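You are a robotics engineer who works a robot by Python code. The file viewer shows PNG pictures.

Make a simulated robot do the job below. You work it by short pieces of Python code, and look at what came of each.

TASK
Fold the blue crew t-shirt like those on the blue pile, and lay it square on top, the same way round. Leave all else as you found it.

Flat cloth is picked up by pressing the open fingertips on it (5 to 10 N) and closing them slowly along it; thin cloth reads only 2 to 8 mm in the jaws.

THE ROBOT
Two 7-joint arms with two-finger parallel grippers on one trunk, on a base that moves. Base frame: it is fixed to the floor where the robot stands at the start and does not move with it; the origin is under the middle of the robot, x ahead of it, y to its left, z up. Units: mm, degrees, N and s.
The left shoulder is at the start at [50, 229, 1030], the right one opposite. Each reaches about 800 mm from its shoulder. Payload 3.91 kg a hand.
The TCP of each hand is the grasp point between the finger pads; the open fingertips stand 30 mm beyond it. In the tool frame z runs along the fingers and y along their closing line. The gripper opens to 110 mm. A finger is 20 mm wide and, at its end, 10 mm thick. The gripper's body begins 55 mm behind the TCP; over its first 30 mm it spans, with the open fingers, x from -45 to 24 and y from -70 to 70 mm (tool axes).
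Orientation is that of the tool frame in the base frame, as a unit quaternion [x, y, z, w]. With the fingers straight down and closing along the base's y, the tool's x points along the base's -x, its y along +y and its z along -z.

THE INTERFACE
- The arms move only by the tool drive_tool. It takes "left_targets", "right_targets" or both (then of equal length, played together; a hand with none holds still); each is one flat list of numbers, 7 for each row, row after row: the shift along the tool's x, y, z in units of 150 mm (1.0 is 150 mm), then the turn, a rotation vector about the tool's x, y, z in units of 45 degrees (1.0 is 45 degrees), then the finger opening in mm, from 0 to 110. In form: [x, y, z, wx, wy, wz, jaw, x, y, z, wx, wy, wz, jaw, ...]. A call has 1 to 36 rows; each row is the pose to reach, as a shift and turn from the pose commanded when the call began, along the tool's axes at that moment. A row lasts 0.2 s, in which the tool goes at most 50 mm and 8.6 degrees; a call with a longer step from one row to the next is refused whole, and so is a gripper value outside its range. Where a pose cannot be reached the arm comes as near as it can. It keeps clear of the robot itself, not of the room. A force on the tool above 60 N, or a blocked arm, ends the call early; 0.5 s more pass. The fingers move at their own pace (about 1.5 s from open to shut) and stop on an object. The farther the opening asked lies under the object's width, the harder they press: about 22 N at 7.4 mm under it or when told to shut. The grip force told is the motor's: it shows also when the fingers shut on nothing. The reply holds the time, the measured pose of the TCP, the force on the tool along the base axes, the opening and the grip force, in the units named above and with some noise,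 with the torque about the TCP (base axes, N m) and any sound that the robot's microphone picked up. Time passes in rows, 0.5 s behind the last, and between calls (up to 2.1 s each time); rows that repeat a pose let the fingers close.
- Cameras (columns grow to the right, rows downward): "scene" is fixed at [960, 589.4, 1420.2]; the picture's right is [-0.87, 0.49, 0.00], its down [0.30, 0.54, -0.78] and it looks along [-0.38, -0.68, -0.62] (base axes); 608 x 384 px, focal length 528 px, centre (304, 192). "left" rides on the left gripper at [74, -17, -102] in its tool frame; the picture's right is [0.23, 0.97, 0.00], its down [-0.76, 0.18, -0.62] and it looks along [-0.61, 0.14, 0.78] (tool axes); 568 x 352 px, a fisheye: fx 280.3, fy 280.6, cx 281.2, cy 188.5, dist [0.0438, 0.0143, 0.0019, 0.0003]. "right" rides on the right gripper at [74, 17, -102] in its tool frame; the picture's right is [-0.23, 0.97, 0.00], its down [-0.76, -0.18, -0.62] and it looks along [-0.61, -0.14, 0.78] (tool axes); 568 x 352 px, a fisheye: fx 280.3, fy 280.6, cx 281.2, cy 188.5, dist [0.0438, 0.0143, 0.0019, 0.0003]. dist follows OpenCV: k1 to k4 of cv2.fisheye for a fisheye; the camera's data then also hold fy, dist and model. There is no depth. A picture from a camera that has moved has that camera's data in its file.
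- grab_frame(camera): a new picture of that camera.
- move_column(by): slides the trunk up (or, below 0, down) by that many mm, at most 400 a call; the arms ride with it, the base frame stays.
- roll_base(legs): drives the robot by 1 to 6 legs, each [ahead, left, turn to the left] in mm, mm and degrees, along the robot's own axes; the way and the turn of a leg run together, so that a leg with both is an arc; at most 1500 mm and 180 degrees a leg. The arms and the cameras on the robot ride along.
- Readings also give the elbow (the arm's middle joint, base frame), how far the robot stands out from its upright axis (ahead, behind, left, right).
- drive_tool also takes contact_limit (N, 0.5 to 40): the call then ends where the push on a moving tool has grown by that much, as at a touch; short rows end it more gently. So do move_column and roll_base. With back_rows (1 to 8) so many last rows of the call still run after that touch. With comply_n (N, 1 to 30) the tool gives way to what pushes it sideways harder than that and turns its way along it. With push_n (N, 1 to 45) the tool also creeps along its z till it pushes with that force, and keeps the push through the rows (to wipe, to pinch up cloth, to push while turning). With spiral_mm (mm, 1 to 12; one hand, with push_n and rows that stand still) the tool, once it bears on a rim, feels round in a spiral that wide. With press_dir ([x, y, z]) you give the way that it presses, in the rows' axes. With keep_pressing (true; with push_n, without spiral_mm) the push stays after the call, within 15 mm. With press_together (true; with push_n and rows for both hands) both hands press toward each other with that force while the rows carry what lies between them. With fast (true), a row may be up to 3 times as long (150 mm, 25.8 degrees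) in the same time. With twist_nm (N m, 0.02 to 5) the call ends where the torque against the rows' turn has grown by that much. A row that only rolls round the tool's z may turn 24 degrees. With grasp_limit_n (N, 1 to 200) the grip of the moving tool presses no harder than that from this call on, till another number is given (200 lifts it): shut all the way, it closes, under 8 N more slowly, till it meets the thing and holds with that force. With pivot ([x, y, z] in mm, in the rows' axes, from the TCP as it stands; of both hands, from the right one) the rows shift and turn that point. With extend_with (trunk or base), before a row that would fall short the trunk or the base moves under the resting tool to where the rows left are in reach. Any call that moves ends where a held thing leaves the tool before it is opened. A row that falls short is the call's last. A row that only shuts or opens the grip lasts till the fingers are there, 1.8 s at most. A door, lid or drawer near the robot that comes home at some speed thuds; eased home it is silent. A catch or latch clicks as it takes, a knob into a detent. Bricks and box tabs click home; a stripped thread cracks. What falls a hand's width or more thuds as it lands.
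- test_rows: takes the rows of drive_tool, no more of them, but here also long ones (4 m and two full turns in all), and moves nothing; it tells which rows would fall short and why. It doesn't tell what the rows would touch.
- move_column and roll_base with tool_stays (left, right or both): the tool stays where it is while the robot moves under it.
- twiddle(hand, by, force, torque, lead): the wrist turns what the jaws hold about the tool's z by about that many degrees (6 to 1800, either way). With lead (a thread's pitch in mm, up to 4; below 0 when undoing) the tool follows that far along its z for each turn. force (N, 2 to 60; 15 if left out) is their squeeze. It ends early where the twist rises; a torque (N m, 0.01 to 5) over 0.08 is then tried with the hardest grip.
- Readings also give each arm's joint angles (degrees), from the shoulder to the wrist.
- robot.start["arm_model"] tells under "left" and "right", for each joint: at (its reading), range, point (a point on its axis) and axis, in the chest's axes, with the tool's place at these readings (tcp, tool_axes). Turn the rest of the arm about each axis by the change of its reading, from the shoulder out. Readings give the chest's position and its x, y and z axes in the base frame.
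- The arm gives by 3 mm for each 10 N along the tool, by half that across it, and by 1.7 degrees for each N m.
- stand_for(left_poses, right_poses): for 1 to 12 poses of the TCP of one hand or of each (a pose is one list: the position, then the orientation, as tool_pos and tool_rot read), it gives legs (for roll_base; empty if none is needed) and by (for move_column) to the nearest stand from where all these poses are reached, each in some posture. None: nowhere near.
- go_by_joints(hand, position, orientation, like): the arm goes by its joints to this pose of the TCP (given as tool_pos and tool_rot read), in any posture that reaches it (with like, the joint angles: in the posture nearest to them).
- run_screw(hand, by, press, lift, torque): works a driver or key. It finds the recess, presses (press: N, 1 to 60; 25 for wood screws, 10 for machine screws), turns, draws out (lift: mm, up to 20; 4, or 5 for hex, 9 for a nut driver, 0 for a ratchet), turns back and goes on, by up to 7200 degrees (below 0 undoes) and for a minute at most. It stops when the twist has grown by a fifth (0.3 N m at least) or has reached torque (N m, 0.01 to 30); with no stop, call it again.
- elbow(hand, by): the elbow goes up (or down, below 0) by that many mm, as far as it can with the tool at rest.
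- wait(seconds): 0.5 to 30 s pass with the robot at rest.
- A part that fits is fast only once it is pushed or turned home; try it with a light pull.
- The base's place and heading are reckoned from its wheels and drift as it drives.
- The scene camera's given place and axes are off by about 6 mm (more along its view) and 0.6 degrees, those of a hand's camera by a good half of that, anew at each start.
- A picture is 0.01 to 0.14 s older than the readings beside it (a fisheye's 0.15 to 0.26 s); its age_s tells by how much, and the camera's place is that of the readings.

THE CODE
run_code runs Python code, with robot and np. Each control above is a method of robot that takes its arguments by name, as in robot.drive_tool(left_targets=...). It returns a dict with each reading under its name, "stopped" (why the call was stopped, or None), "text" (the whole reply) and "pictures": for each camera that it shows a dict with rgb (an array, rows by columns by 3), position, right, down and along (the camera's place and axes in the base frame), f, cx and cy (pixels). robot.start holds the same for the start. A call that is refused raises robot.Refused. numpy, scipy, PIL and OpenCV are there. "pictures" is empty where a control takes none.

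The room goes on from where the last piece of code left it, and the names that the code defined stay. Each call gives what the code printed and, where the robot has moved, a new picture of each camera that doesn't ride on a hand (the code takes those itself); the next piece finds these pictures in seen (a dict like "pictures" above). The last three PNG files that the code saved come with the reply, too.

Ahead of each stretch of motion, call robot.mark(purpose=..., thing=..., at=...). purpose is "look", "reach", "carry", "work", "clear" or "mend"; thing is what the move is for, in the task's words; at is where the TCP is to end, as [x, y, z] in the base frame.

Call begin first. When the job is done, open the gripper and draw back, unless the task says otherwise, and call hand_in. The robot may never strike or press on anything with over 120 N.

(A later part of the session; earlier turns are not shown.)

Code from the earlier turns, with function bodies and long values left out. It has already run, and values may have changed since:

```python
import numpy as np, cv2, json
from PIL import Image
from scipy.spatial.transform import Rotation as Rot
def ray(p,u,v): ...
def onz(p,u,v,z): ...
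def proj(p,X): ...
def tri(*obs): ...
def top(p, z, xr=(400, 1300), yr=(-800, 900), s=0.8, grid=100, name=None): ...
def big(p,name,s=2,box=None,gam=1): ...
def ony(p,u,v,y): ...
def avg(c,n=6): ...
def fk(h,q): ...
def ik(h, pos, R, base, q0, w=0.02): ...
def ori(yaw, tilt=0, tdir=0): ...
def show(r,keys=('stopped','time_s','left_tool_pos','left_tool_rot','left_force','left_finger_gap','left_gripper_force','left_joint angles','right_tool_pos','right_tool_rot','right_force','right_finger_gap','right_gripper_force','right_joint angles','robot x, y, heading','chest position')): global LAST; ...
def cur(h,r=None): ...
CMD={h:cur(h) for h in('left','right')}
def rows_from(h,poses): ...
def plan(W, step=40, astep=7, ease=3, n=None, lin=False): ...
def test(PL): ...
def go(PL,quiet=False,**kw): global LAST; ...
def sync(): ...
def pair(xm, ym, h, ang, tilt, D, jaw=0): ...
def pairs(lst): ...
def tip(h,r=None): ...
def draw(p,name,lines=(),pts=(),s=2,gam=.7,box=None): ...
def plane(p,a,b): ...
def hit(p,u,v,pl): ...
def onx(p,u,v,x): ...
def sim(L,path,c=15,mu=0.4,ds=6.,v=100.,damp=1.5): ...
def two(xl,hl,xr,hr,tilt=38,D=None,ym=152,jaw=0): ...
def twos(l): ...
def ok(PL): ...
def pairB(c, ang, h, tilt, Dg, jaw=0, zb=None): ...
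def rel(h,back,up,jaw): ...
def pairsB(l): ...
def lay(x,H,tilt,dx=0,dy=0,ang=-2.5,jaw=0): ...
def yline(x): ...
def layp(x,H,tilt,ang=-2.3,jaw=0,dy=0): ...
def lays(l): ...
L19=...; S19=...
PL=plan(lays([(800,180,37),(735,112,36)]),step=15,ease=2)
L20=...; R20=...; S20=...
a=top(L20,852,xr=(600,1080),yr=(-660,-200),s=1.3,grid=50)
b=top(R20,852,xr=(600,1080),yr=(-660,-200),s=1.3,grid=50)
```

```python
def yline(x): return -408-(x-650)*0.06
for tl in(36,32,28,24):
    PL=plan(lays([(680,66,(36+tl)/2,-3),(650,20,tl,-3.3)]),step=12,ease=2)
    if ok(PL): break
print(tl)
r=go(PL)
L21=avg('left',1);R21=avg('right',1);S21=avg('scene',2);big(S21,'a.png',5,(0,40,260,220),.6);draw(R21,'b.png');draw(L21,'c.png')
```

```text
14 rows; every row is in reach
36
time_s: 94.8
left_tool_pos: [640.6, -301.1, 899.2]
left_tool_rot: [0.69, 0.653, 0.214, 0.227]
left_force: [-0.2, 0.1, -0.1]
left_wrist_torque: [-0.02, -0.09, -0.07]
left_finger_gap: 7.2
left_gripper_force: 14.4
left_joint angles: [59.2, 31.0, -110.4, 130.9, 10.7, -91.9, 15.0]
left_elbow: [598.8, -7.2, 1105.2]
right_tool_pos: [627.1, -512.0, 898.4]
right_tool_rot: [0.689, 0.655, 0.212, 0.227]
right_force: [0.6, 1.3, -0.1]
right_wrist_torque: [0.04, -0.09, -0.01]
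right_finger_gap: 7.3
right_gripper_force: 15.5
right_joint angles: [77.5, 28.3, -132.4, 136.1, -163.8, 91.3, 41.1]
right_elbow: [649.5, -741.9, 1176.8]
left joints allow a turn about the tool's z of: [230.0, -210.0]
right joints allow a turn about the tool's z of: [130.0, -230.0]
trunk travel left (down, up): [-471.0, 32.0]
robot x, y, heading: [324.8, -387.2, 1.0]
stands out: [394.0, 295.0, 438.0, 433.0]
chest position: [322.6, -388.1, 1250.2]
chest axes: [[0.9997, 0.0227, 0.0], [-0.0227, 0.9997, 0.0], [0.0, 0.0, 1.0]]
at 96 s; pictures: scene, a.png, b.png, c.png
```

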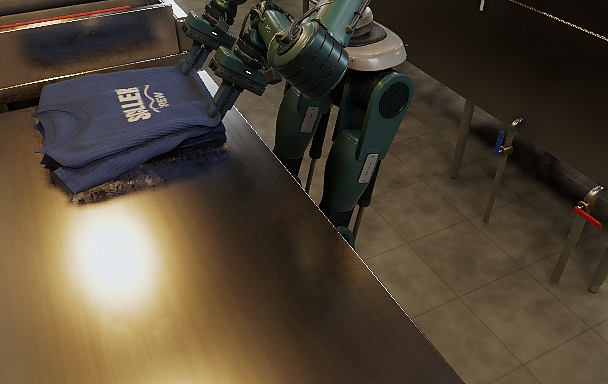

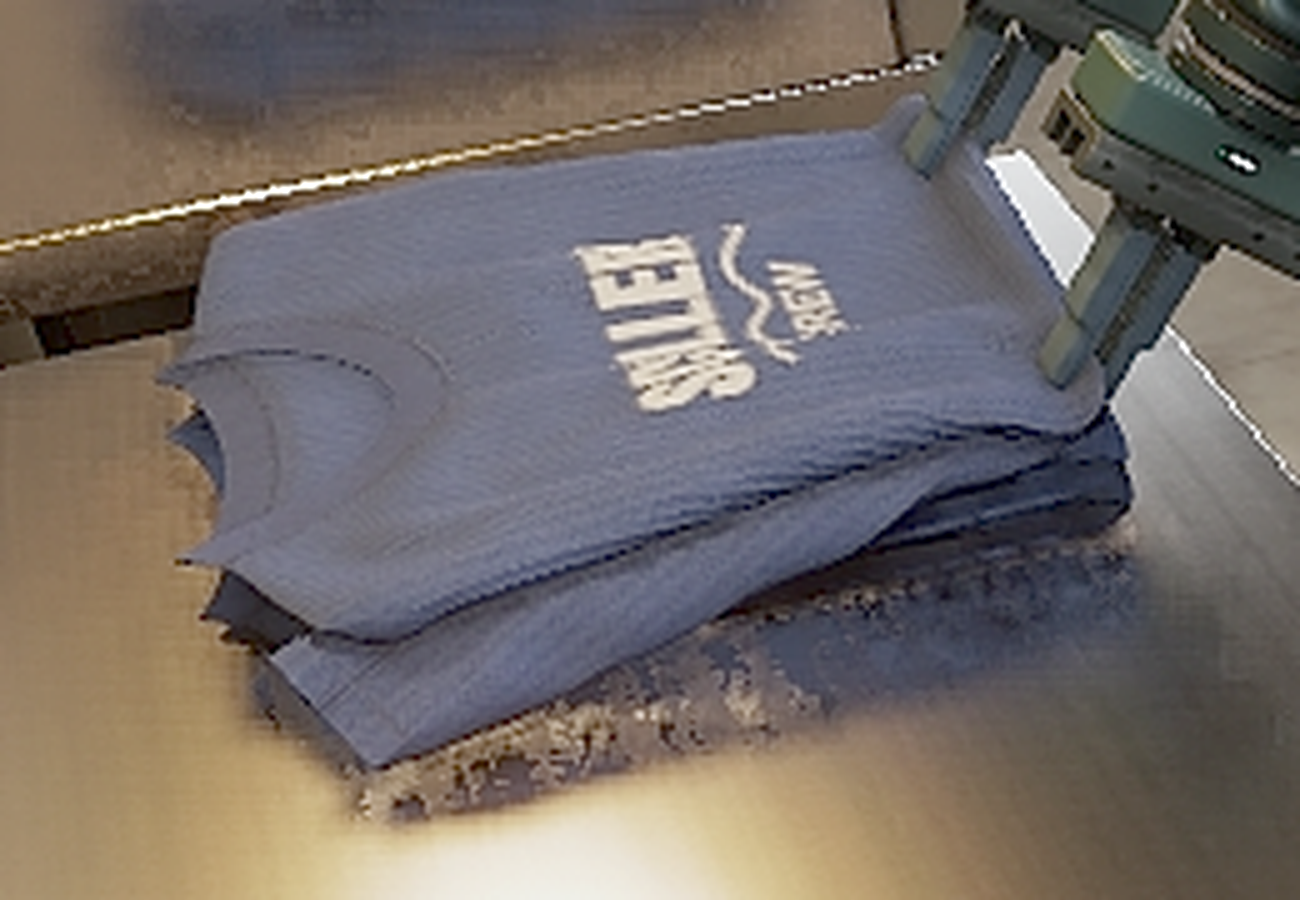

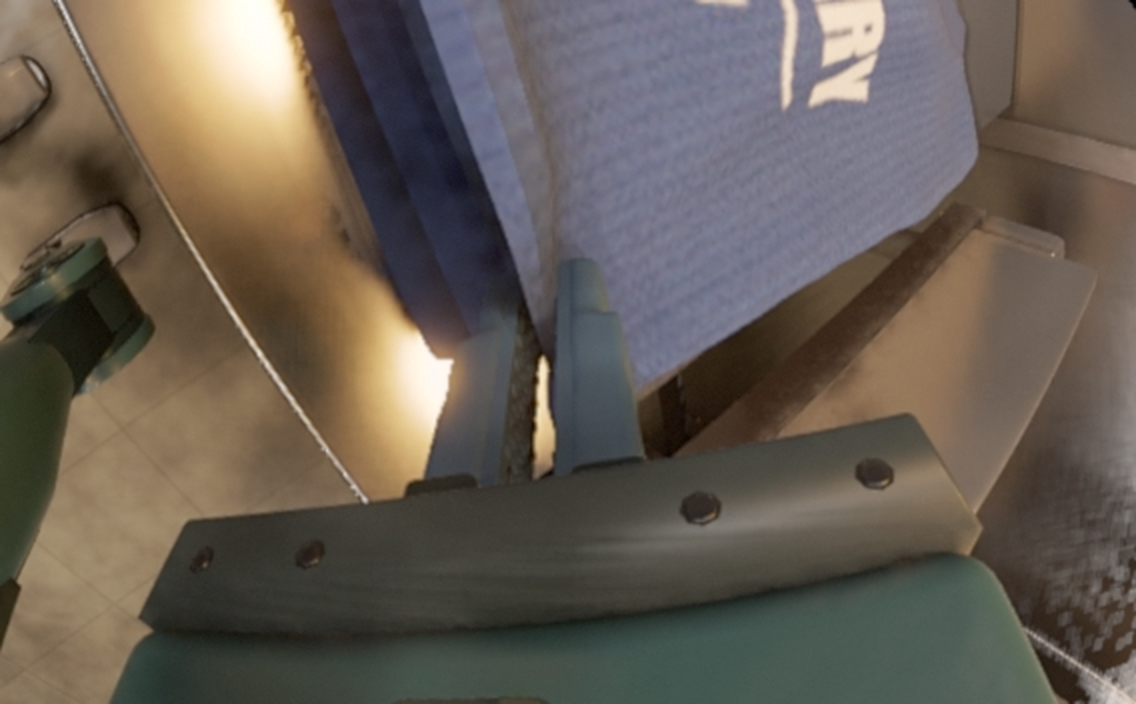

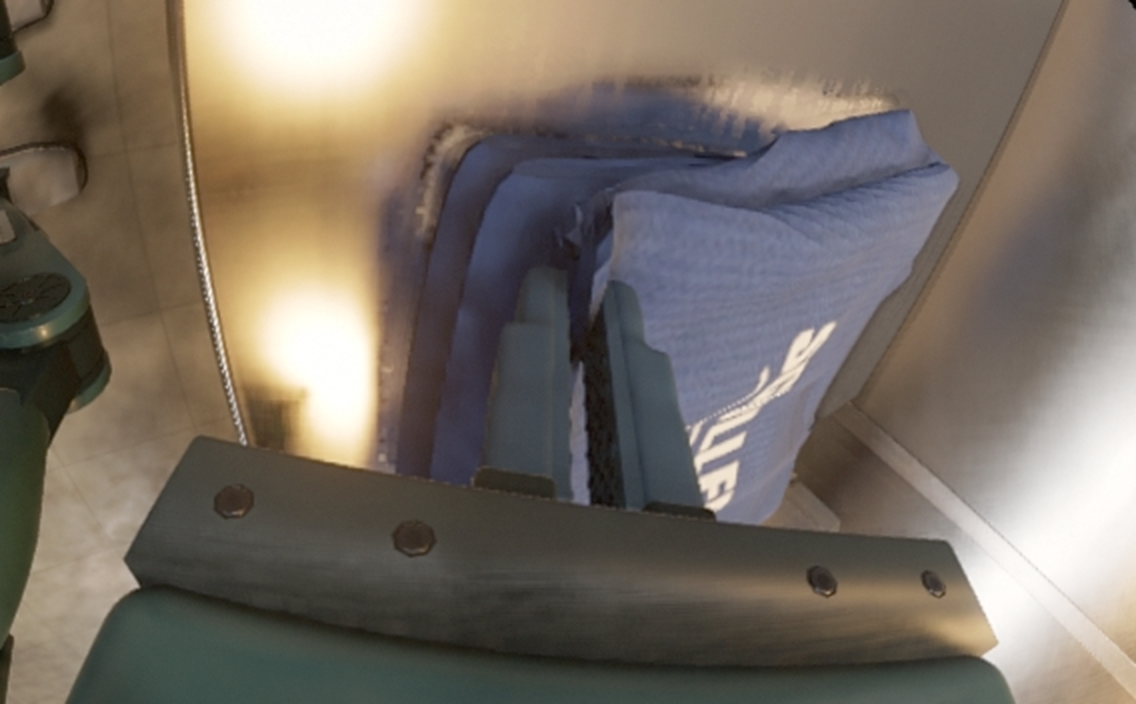

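```python
def s5(u,v): return (u/5-.4,40+v/5-.4)
print('flap corner',tri((L21,910/2,110/2),(S21,*s5(370,767))))
print('shoulder L',tri((L21,957/2,175/2),(S21,*s5(330,635))))
for z in(822,835,850,865,875): print(z,[(n,onz(S21,*s5(u,v),z).round()[:2].tolist()) for n,u,v in[('corner',370,767),('corner2',272,657),('mid',700,625),('mid2',860,550),('tipL',178,560),('tipR',158,377),('shR',215,235),('edgeR',560,160),('edgeL',600,565)]])
L21=avg('left',3);big(L21,'a.png',5,(260,20,510,200),.65)
top(S21,868,xr=(580,1040),yr=(-660,-160),s=2,grid=50,name='b.png')
```

```text
flap corner (array([ 958.8, -247.7,  834. ]), [2.5, 2.5])
shoulder L (array([ 957.6, -270.1,  879.3]), [0.5, 0.5])
822 [('corner', [959.0, -269.0]), ('corner2', [979.0, -358.0]), ('mid', [830.0, -299.0]), ('mid2', [759.0, -319.0]), ('tipL', [1002.0, -446.0]), ('tipR', [989.0, -606.0]), ('shR', [946.0, -738.0]), ('edgeR', [780.0, -739.0]), ('edgeL', [854.0, -359.0])]
835 [('corner', [959.0, -251.0]), ('corner2', [979.0, -337.0]), ('mid', [833.0, -279.0]), ('mid2', [764.0, -299.0]), ('tipL', [1001.0, -424.0]), ('tipR', [988.0, -580.0]), ('shR', [947.0, -709.0]), ('edgeR', [784.0, -710.0]), ('edgeL', [856.0, -339.0])]
850 [('corner', [959.0, -229.0]), ('corner2', [979.0, -314.0]), ('mid', [836.0, -257.0]), ('mid2', [769.0, -276.0]), ('tipL', [1000.0, -398.0]), ('tipR', [988.0, -550.0]), ('shR', [947.0, -676.0]), ('edgeR', [789.0, -677.0]), ('edgeL', [859.0, -315.0])]
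865 [('corner', [960.0, -208.0]), ('corner2', [978.0, -290.0]), ('mid', [840.0, -235.0]), ('mid2', [774.0, -254.0]), ('tipL', [999.0, -372.0]), ('tipR', [987.0, -520.0]), ('shR', [947.0, -642.0]), ('edgeR', [793.0, -644.0]), ('edgeL', [862.0, -291.0])]
875 [('corner', [960.0, -193.0]), ('corner2', [978.0, -274.0]), ('mid', [842.0, -220.0]), ('mid2', [777.0, -238.0]), ('tipL', [998.0, -354.0]), ('tipR', [986.0, -500.0]), ('shR', [948.0, -620.0]), ('edgeR', [796.0, -621.0]), ('edgeL', [863.0, -275.0])]
at 96 s; pictures: a.png, b.png
```

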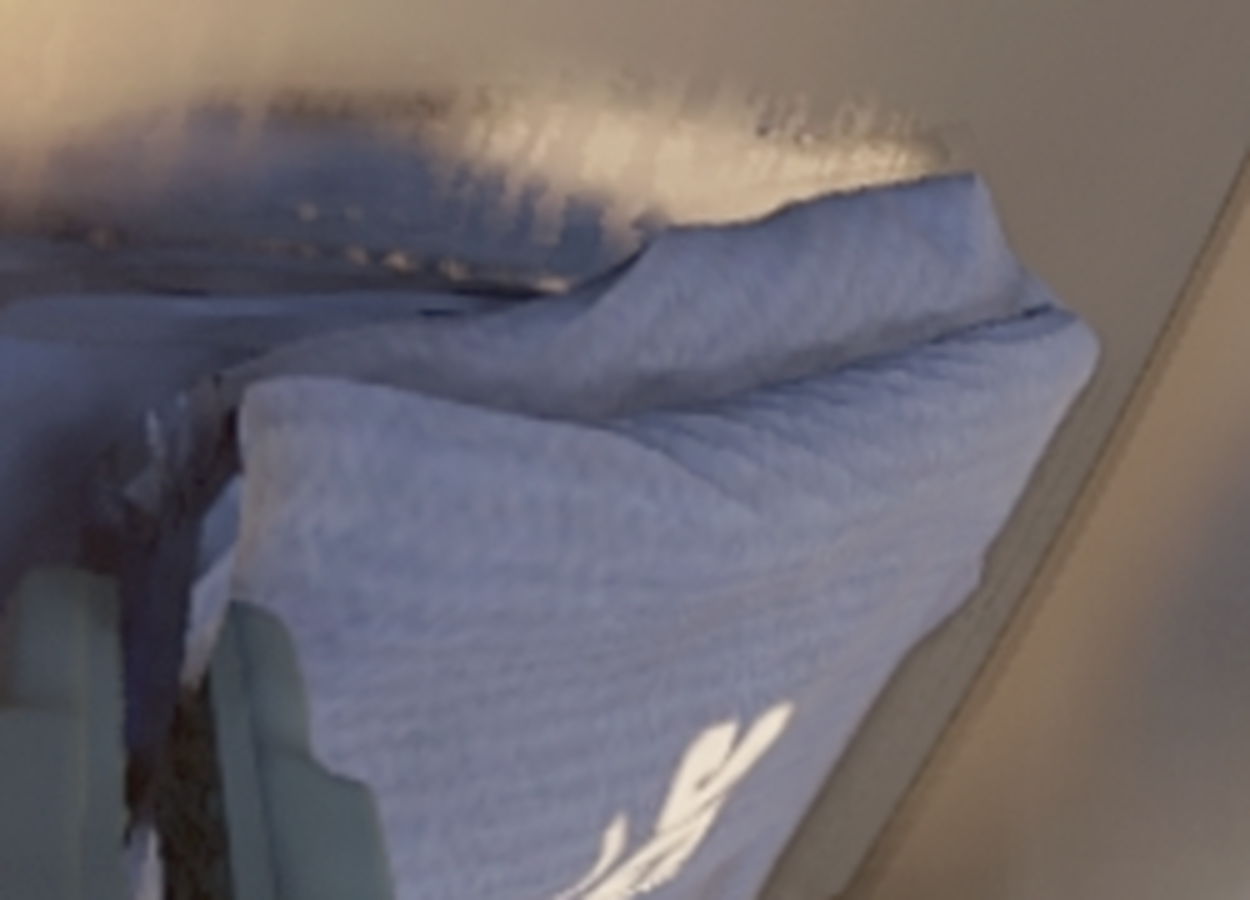

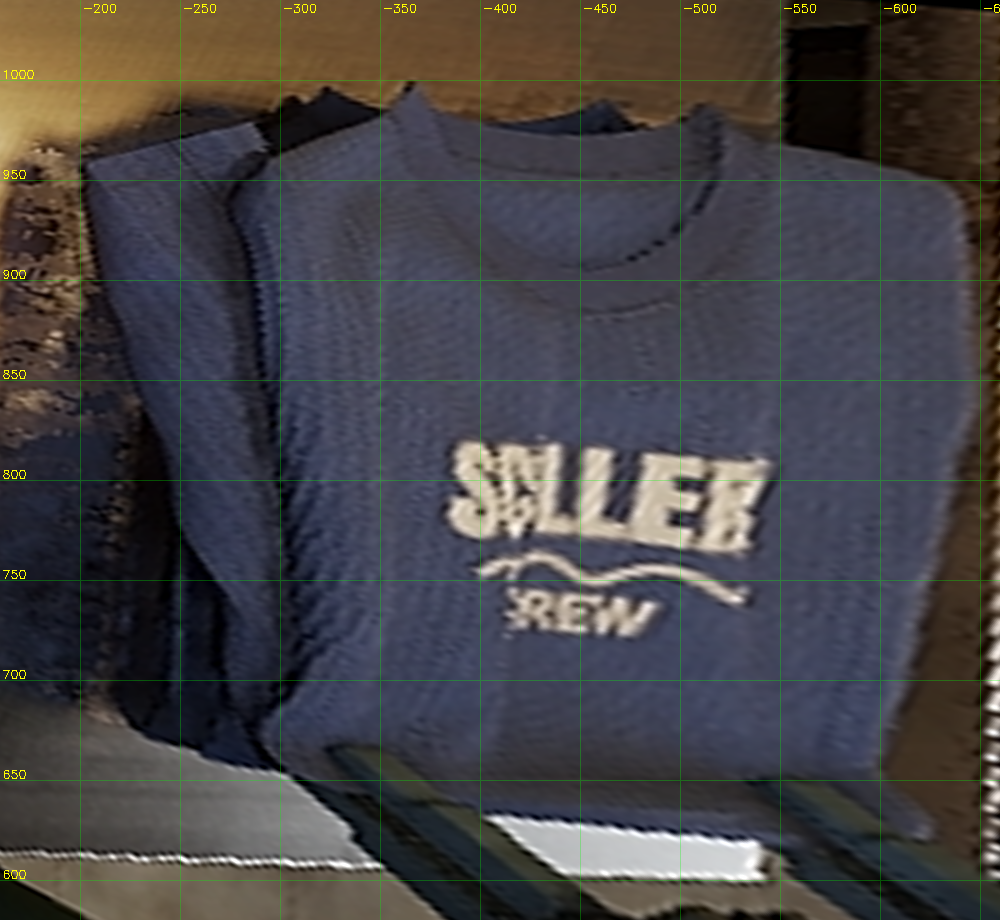

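```python
print('shR',tri((R21,975/2,160/2),(S21,*s5(215,237))))
print('Y top',tri((R21,866/2,102/2),(S21,*s5(574,247))),'Y foot',tri((R21,808/2,105/2),(S21,*s5(692,234))),'wave',tri((R21,786/2,108/2),(S21,*s5(742,224))))
print('S',tri((L21,833/2,323/2),(S21,*s5(645,410))))
pl=plane(S21,s5(460,170),s5(860,128))
for uv in[(900,232),(800,290),(700,352),(650,385)]: print('right edge',hit(R21,uv[0]/2,uv[1]/2,pl).round())
R21=avg('right',3);big(R21,'a.png',4,(220,0,540,230),.75)
```

```text
shR (array([ 947.9, -582.4,  887.1]), [3.7, 3.7])
Y top (array([ 812.2, -512. ,  879. ]), [4.9, 4.9]) Y foot (array([ 764.1, -499.7,  879.6]), [4.1, 4.1]) wave (array([ 743.6, -494. ,  883. ]), [3.0, 3.0])
S (array([ 824.6, -346.5,  891.2]), [0.9, 0.9])
right edge [ 786. -553.  904.]
right edge [ 717. -545.  899.]
right edge [ 672. -542.  895.]
right edge [ 653. -543.  893.]
at 96 s; pictures: a.png
```

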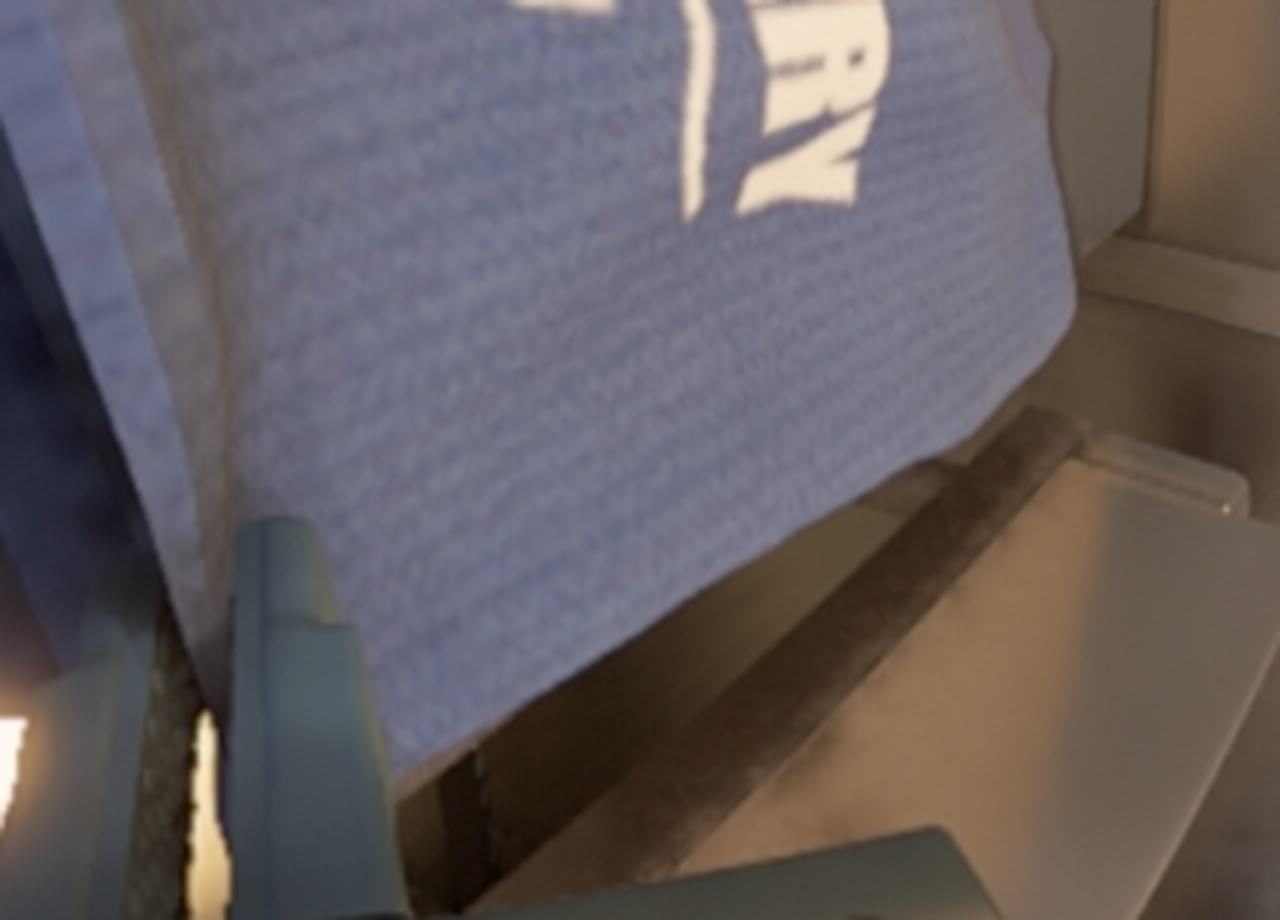

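```python
def rel2(h,back,up,jaw,dt):
    p,R=CMD[h];t=p+30*R[:,2];R2=Rot.from_rotvec(np.radians(dt)*np.array([0.058,0.998,0])).as_matrix()@R
    return (t-back*R[:,2]+[0,0,up]-30*R2[:,2],R2,jaw)
PLa={h:[rel2(h,0,-1,14,0),rel2(h,0,0,22,0),rel2(h,2,1,29,.5),rel2(h,8,2,33,1.5),rel2(h,18,4,36,3),rel2(h,30,8,38,5),rel2(h,40,16,40,7)] for h in('left','right')}
if ok(PLa):
    robot.mark(purpose='clear',thing='blue crew t-shirt',at=[620,-300,950])
    r=go(PLa)
    L22=avg('left',1);R22=avg('right',1);S22=avg('scene',2);big(S22,'a.png',5,(0,40,260,220),.6);draw(R22,'b.png');draw(L22,'c.png')
```

```text
7 rows; right hand would fall short: row 7 (row 7: joint 4 at its end (1 is at the shoulder); short by 10.0 mm and 1.0 degrees; the last pose is in reach with the trunk moved by -300.0 mm; with extend_with the robot looks for a place from which the rows are in reach)
at 96 s; pictures: scene
```

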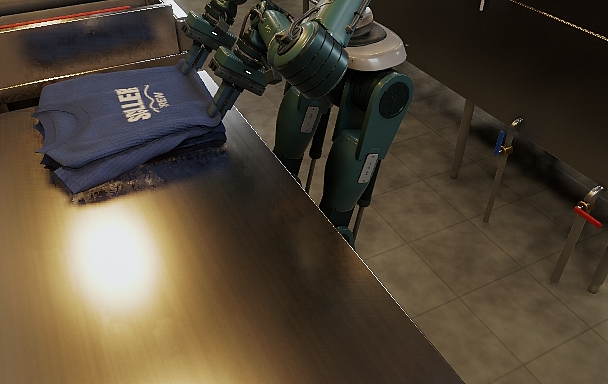

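```python
PLa={h:[rel2(h,0,-1,14,0),rel2(h,0,0,22,0),rel2(h,2,1,29,1),rel2(h,8,2,33,3),rel2(h,18,4,36,7),rel2(h,29,8,38,12),rel2(h,36,18,40,17)] for h in('left','right')}
if ok(PLa):
    robot.mark(purpose='clear',thing='blue crew t-shirt',at=[625,-300,950])
    r=go(PLa)
    L22=avg('left',1);R22=avg('right',1);S22=avg('scene',2);big(S22,'a.png',5,(0,40,260,220),.6);draw(R22,'b.png');draw(L22,'c.png')
```

```text
7 rows; every row is in reach
time_s: 97.4
left_tool_pos: [625.1, -299.8, 949.8]
left_tool_rot: [0.718, 0.675, 0.116, 0.12]
left_force: [-0.4, -0.2, 0.1]
left_wrist_torque: [0.0, 0.03, 0.0]
left_finger_gap: 39.9
left_gripper_force: 0.0
left_joint angles: [66.1, 32.9, -98.0, 135.4, 42.1, -93.3, 8.6]
left_elbow: [612.4, -0.5, 1139.6]
right_tool_pos: [615.0, -511.8, 949.2]
right_tool_rot: [0.716, 0.678, 0.113, 0.121]
right_force: [1.0, 0.4, 0.4]
right_wrist_torque: [-0.01, 0.01, -0.02]
right_finger_gap: 39.7
right_gripper_force: 0.0
right_joint angles: [89.1, 35.2, -122.7, 141.8, -135.0, 80.0, 30.4]
right_elbow: [644.8, -774.5, 1234.0]
left joints allow a turn about the tool's z of: [230.0, -200.0]
right joints allow a turn about the tool's z of: [190.0, -220.0]
trunk travel left (down, up): [-471.0, 32.0]
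robot x, y, heading: [324.7, -387.2, 1.0]
stands out: [380.0, 295.0, 441.0, 464.0]
chest position: [323.5, -386.7, 1251.5]
chest axes: [[0.9997, 0.0228, 0.0001], [-0.0228, 0.9997, -0.0001], [-0.0001, 0.0001, 1.0]]
at 97 s; pictures: scene, a.png, b.png, c.png
```

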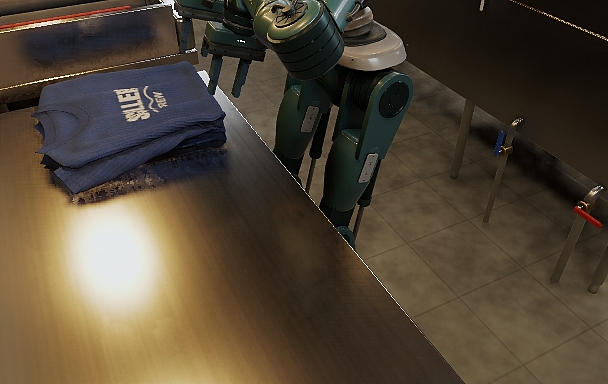

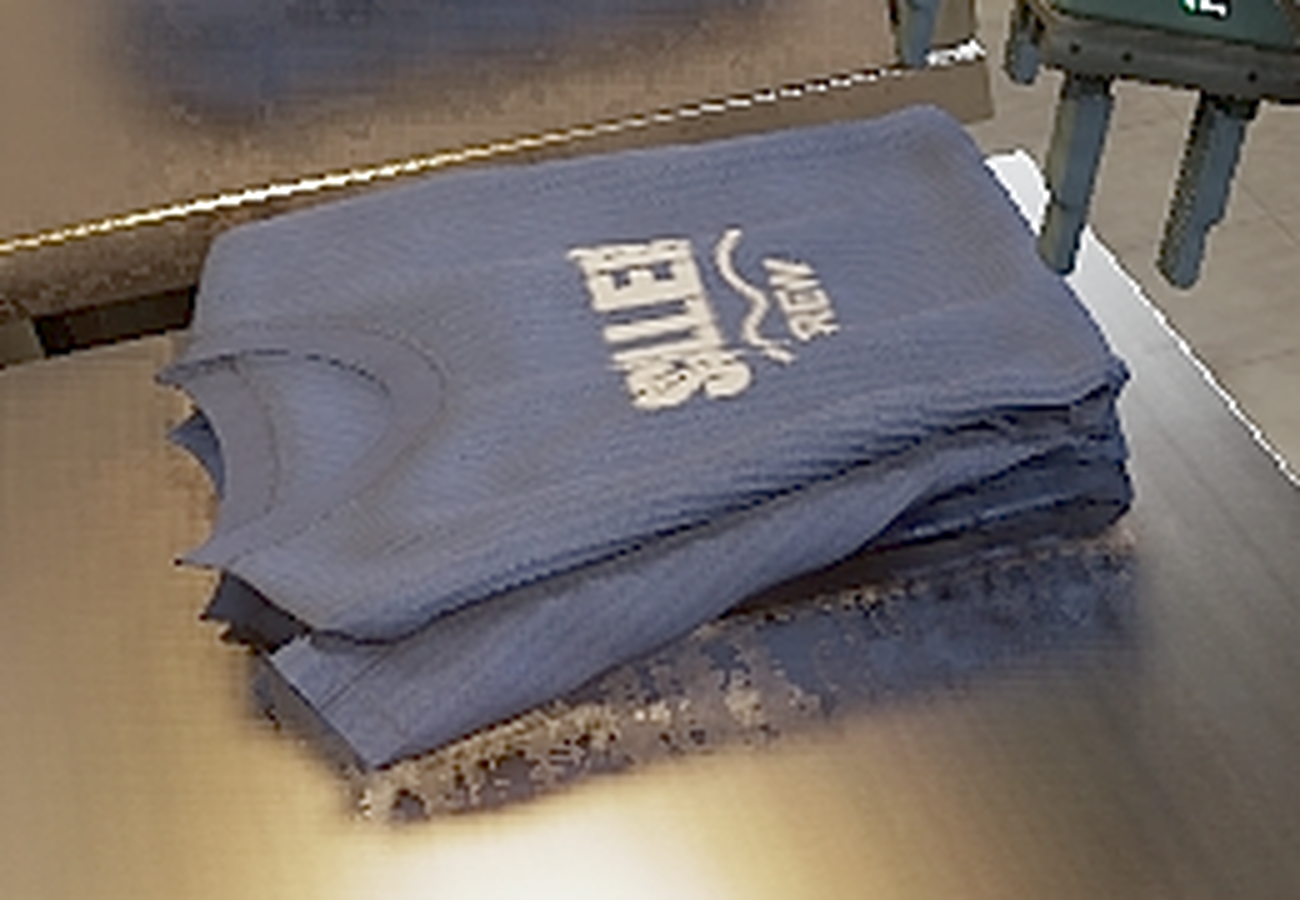

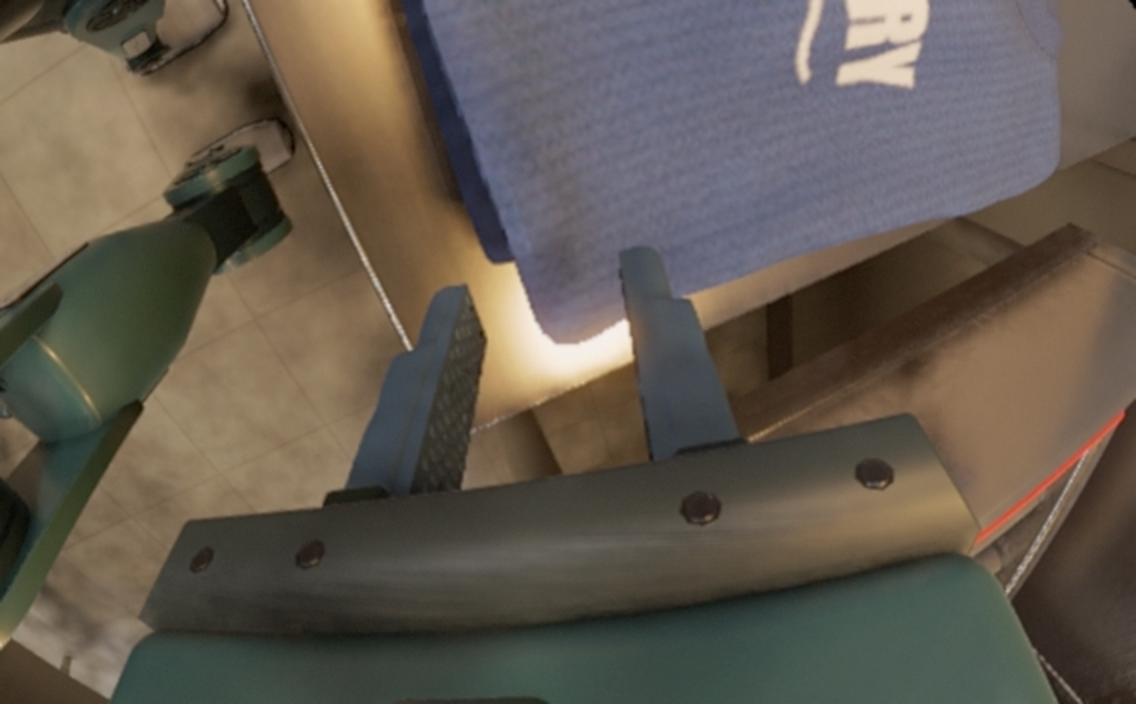

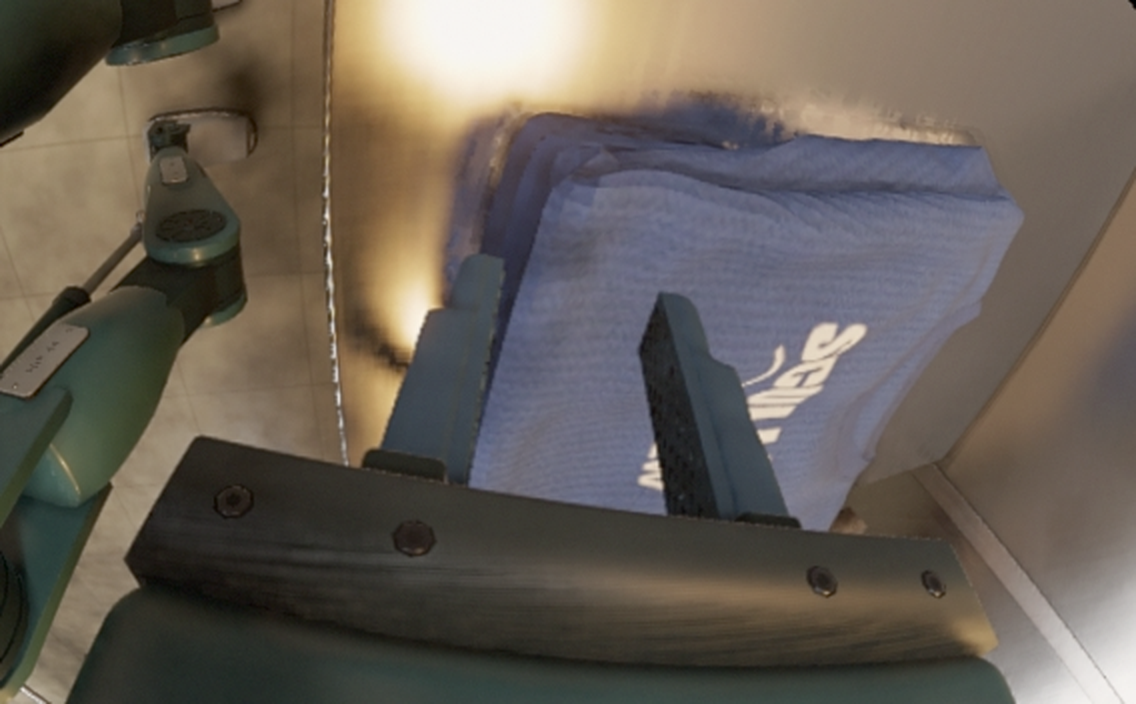

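```python
PL=plan({'left':[((690,-295,1050),ori(-93,10),40),((800,-290,1110),ori(-93,0),40)],
         'right':[((665,-545,1060),ori(-93,12),60),((760,-635,1140),ori(-93,5),80)]},step=35,ease=2)
if ok(PL):
    robot.mark(purpose='look',thing='blue crew t-shirt',at=[800,-290,1110])
    r=go(PL)
    L23=avg('left',3);R23=avg('right',3);S23=avg('scene',2);draw(R23,'b.png');draw(L23,'c.png')
    top(L23,875,xr=(580,1040),yr=(-660,-180),s=2,grid=50,name='a.png')
```

```text
11 rows; every row is in reach
time_s: 100.1
left_tool_pos: [798.1, -290.4, 1110.0]
left_tool_rot: [0.727, 0.687, 0.0, 0.002]
left_force: [-0.3, -0.2, 0.7]
left_wrist_torque: [-0.02, 0.0, 0.05]
left_finger_gap: 39.9
left_gripper_force: 0.0
left_joint angles: [85.7, 25.3, -75.2, 91.9, 86.3, -102.8, -28.9]
left_elbow: [653.0, -35.9, 1234.2]
right_tool_pos: [761.2, -635.3, 1141.8]
right_tool_rot: [0.724, 0.688, 0.031, 0.029]
right_force: [0.4, 0.8, 0.3]
right_wrist_torque: [0.03, 0.01, -0.03]
right_finger_gap: 79.6
right_gripper_force: 0.0
right_joint angles: [116.1, 57.8, -106.7, 111.4, -79.2, 87.4, -34.1]
right_elbow: [550.5, -863.6, 1324.2]
left joints allow a turn about the tool's z of: [140.0, -200.0]
right joints allow a turn about the tool's z of: [210.0, -140.0]
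trunk travel left (down, up): [-471.0, 32.0]
robot x, y, heading: [324.8, -387.2, 1.0]
stands out: [535.0, 295.0, 411.0, 548.0]
chest position: [322.9, -386.5, 1250.4]
chest axes: [[0.9997, 0.0228, 0.0001], [-0.0228, 0.9997, -0.0002], [-0.0001, 0.0002, 1.0]]
at 100 s; pictures: scene, b.png, c.png, a.png
```

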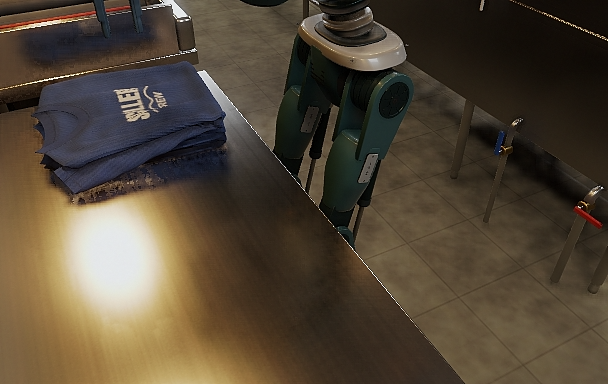

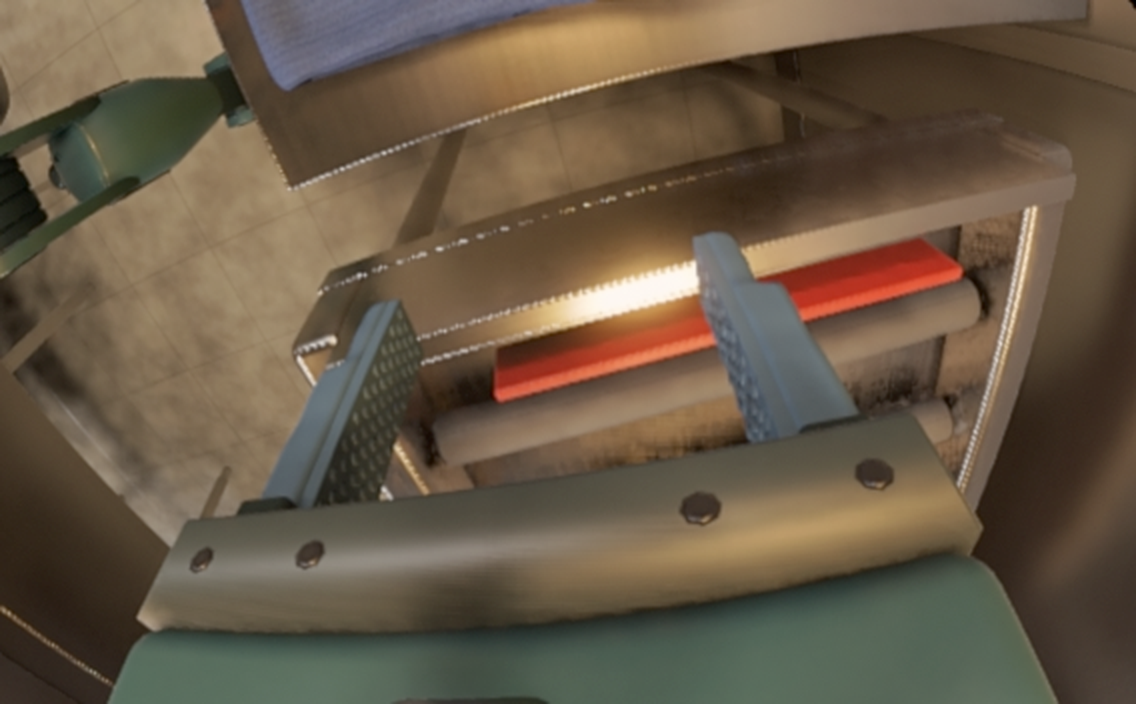

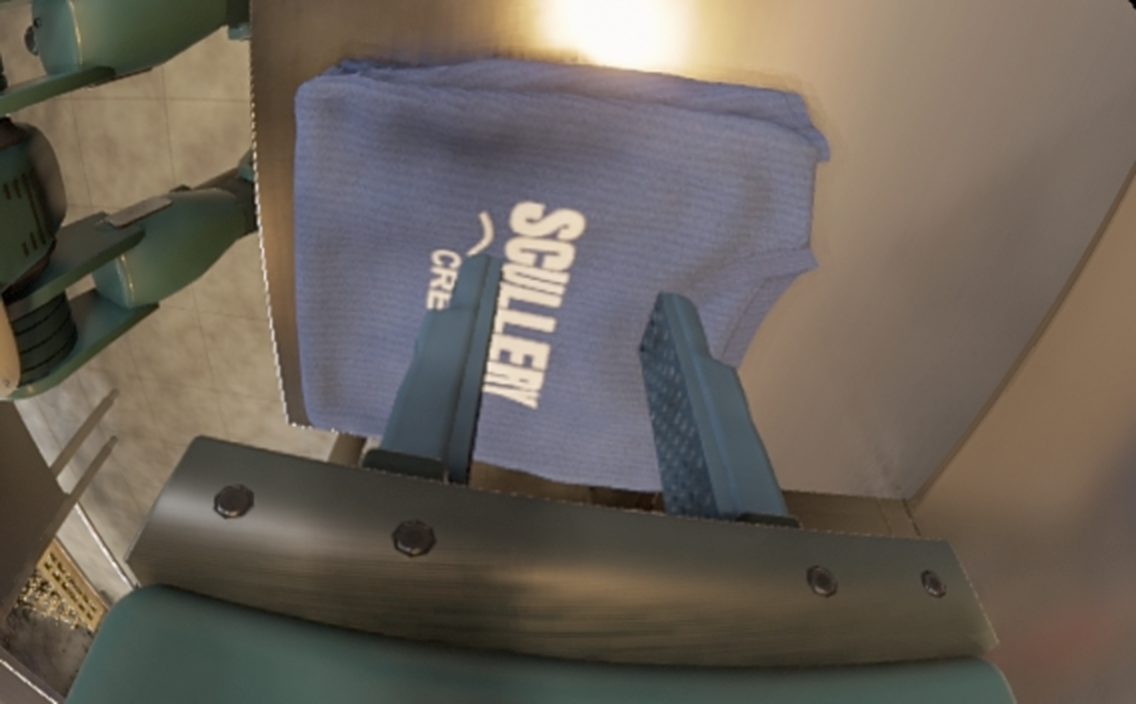

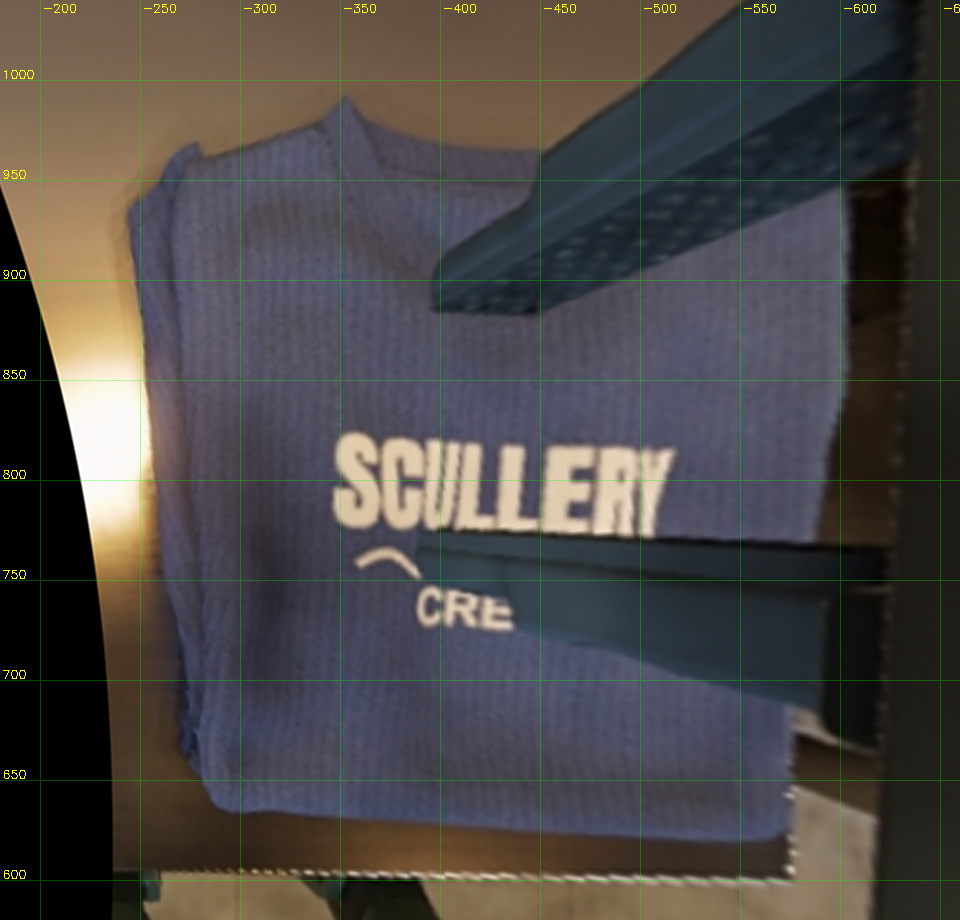

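```python
for uv in[(245,5),(287,90),(350,68),(420,46),(480,25),(540,10),(590,2)]: print(uv,onz(R23,uv[0]/2,uv[1]/2,860).round(),onz(R23,uv[0]/2,uv[1]/2,885).round())
print('table corner',onz(R23,291/2,189/2,821).round(),onz(R23,560/2,95/2,821).round())
print('near right corner',tri((R23,287/2,88/2),(L23,312/2,425/2),(R22,565/2,342/2)))
print('shR',tri((R22,1056/2,170/2),(S22,*s5(215,237)),(R21,975/2,160/2)))
print('S',tri((L23,583/2,215/2),(L22,863/2,327/2)),'Y',tri((L23,537/2,408/2),(R22,914/2,88/2)))
print('tipL',tri((L23,818/2,265/2),(S22,*s5(178,560))),'flapcorner',tri((L23,830/2,160/2),(S22,*s5(272,657))),'fold corner',tri((L23,800/2,95/2),(S22,*s5(370,767)),(L22,983/2,148/2)))
print('shL',tri((L23,812/2,150/2),(L22,1022/2,212/2)))
big(R23,'a.png',5,(100,0,350,110),.7);big(L23,'b.png',4,(130,15,440,260),.8)
```

```text
(245, 5) [ 613. -496.  860.] [ 624. -500.  885.]
(287, 90) [ 616. -560.  860.] [ 626. -560.  885.]
(350, 68) [ 662. -564.  860.] [ 670. -564.  885.]
(420, 46) [ 711. -568.  860.] [ 715. -568.  885.]
(480, 25) [ 751. -569.  860.] [ 753. -568.  885.]
(540, 10) [ 790. -571.  860.] [ 789. -571.  885.]
(590, 2) [ 822. -575.  860.] [ 819. -574.  885.]
table corner [ 567. -631.  821.] [ 788. -635.  821.]
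near right corner (array([ 626.7, -559.1,  883.2]), [0.8, 4.1, 4.1])
shR (array([ 947. , -582.8,  885.1]), [3.9, 5.5, 2.5])
S (array([ 821.1, -343.5,  888. ]), [1.3, 1.3]) Y (array([ 816. , -513.7,  874.1]), [3.7, 3.7])
tipL (array([ 996.2, -354. ,  873.5]), [2.3, 2.3]) flapcorner (array([ 976. , -280.1,  869.5]), [2.3, 2.3]) fold corner (array([ 956.5, -246.8,  831.4]), [1.6, 5.9, 5.9])
shL (array([ 956.4, -271. ,  873.5]), [4.5, 4.5])
at 100 s; pictures: a.png, b.png
```

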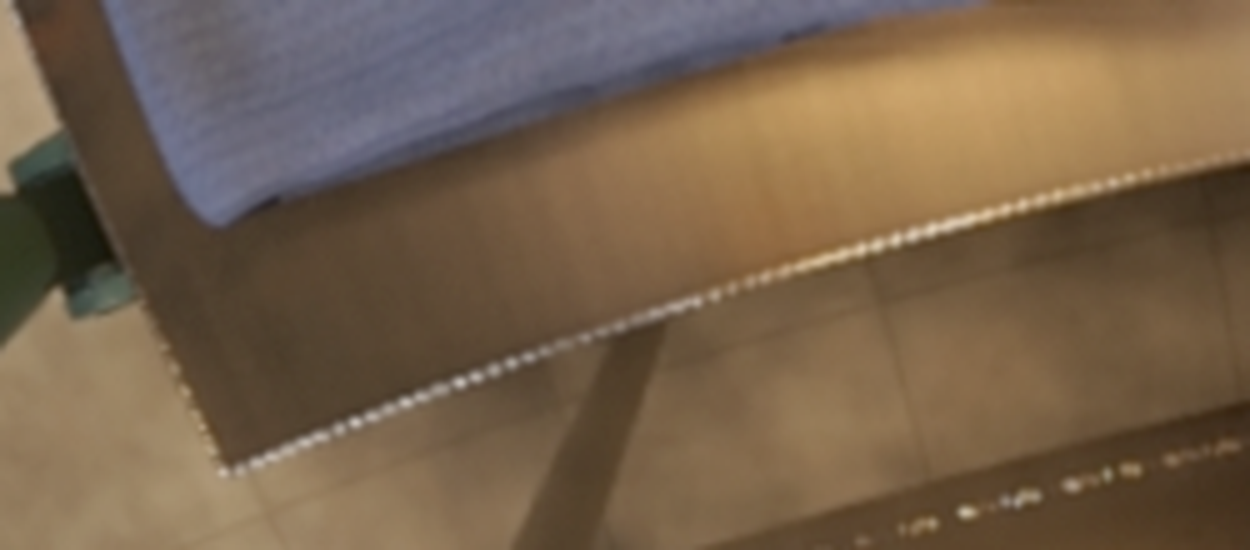

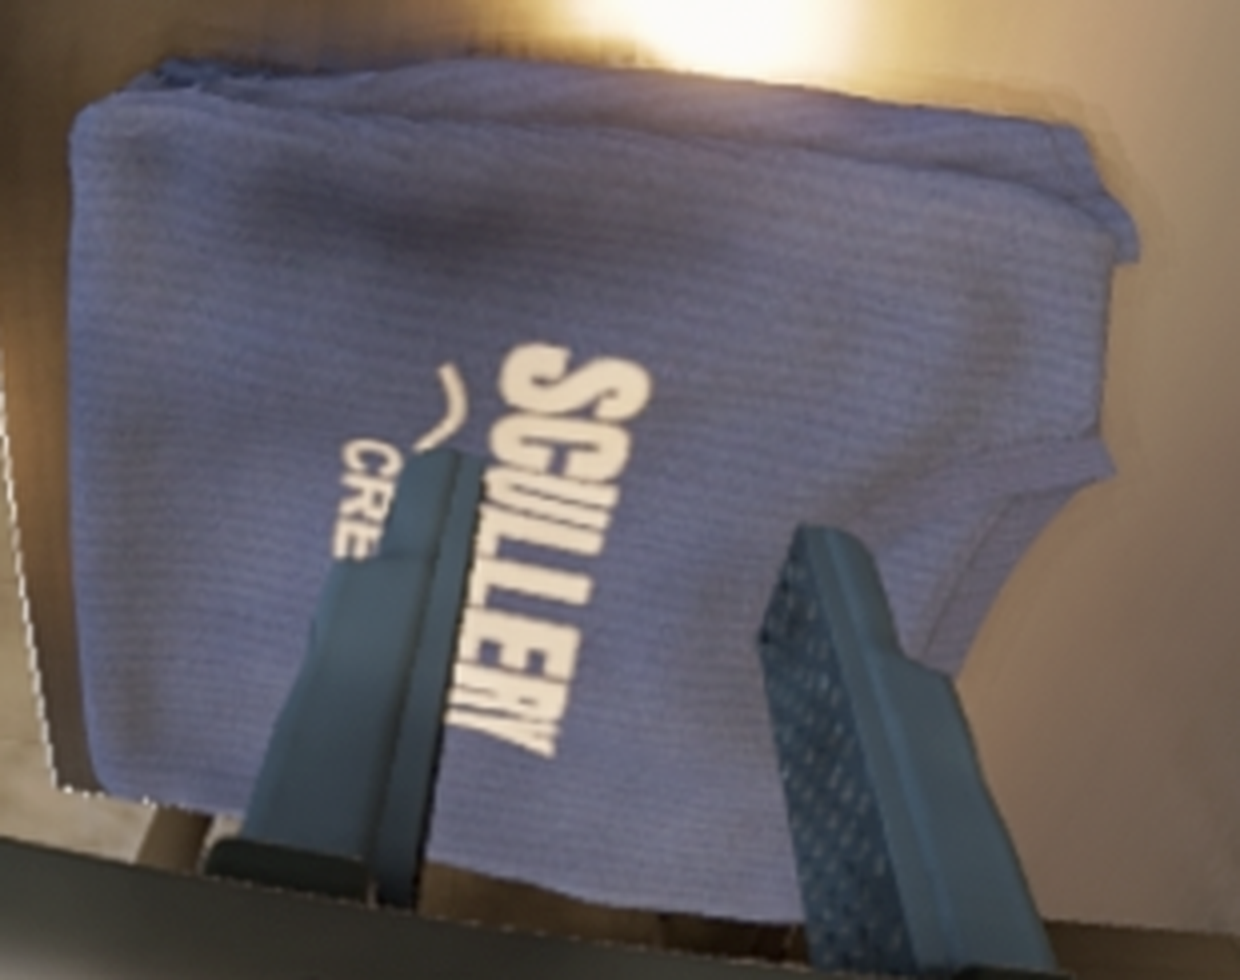

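```python
def spat(P,theta=75,a=20,sgn=1,jaw=110,side=-1):
    # P: middle of the lower finger's end; the fingers point toward side*y, turned by a toward +x
    th,aa=np.radians(theta),np.radians(a);d=np.array([np.sin(aa),side*np.cos(aa),0])
    z=d*np.sin(th)+[0,0,-np.cos(th)];u=d*np.cos(th)+[0,0,np.sin(th)];y=sgn*u;R=np.stack([np.cross(y,z),y,z],1)
    return (np.array(P,float)-30*z+(jaw/2+5)*u,R,jaw)
B=(323,-387,1250,1.3);q0=np.array(LAST['left_joint angles'])
for sgn in(1,-1):
    q=q0
    for P,th in[((880,-215,980),35),((932,-225,860),75),((932,-300,863),75),((932,-370,863),75),((1010,-370,870),75),((1030,-370,920),75)]:
        p=spat(P,th,20,sgn);q,e,an,el=ik('left',p[0],p[1],B,q);print(sgn,p[0].round(),q.round(),round(e,1),round(an,1),el.round())
for sgn in(1,-1):
    ok({'left':[spat(P,th,20,sgn) for P,th in[((880,-215,980),35),((932,-225,860),75),((932,-300,863),75),((932,-370,863),75),((1010,-370,870),75)]]})
```

```text
1 [ 891. -245. 1039.] [  67.   37.  -64.   81.   90.  -69. -125.] 0.0 0.0 [ 605.   21. 1157.]
1 [ 927. -212.  926.] [  35.   17.  -10.   56.   90.  -71. -171.] 11.8 5.5 [ 552.  -68. 1017.]
1 [ 927. -287.  929.] [  35.   11.  -16.   56.   90.  -64. -171.] 6.2 3.0 [ 559.  -96. 1013.]
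1 [ 927. -357.  929.] [  37.    6.  -22.   55.   90.  -57. -171.] 3.5 1.7 [ 568. -126. 1014.]
1 [1005. -357.  936.] [  51.    2.  -25.   35.   90.  -54. -171.] 22.7 8.2 [ 619. -148. 1068.]
1 [1025. -357.  986.] [  57.    1.  -23.   31.   90.  -56. -171.] 19.6 6.5 [ 638. -153. 1097.]
-1 [ 891. -245. 1039.] [ 67.  37. -63.  81.  89. -70.  55.] 0.0 0.0 [ 604.   21. 1155.]
-1 [ 927. -212.  926.] [ 43.  23. -32.  44. 117. -66.  -6.] 0.0 0.0 [ 573.  -40. 1048.]
-1 [ 927. -287.  929.] [ 41.  19. -36.  51. 113. -57.  -0.] 0.0 0.0 [ 574.  -65. 1037.]
-1 [ 927. -357.  929.] [ 42.  12. -39.  51. 110. -50.   3.] 0.0 0.0 [ 582.  -98. 1033.]
-1 [1005. -357.  936.] [ 62.  -2. -36.   8. 117. -58. -17.] 13.3 3.1 [ 649. -173. 1120.]
-1 [1025. -357.  986.] [ 67.  -2. -38.   8. 117. -59. -11.] 12.9 3.1 [ 659. -173. 1144.]
5 rows; left hand would fall short: row 2, 3, 4, 5 (row 2: joint 7 at its end (1 is at the shoulder); short by 19.0 mm and 7.0 degrees; the last pose is in reach with the trunk moved by -100.0 mm; with extend_with the robot looks for a place from which the rows are in reach)
5 rows; left hand would fall short: row 5 (row 5: the arm is stretched; short by 24.0 mm and 0.0 degrees; the last pose is in reach with the trunk moved by -100.0 mm; with extend_with the robot looks for a place from which the rows are in reach)
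at 100 s; pictures: scene
```

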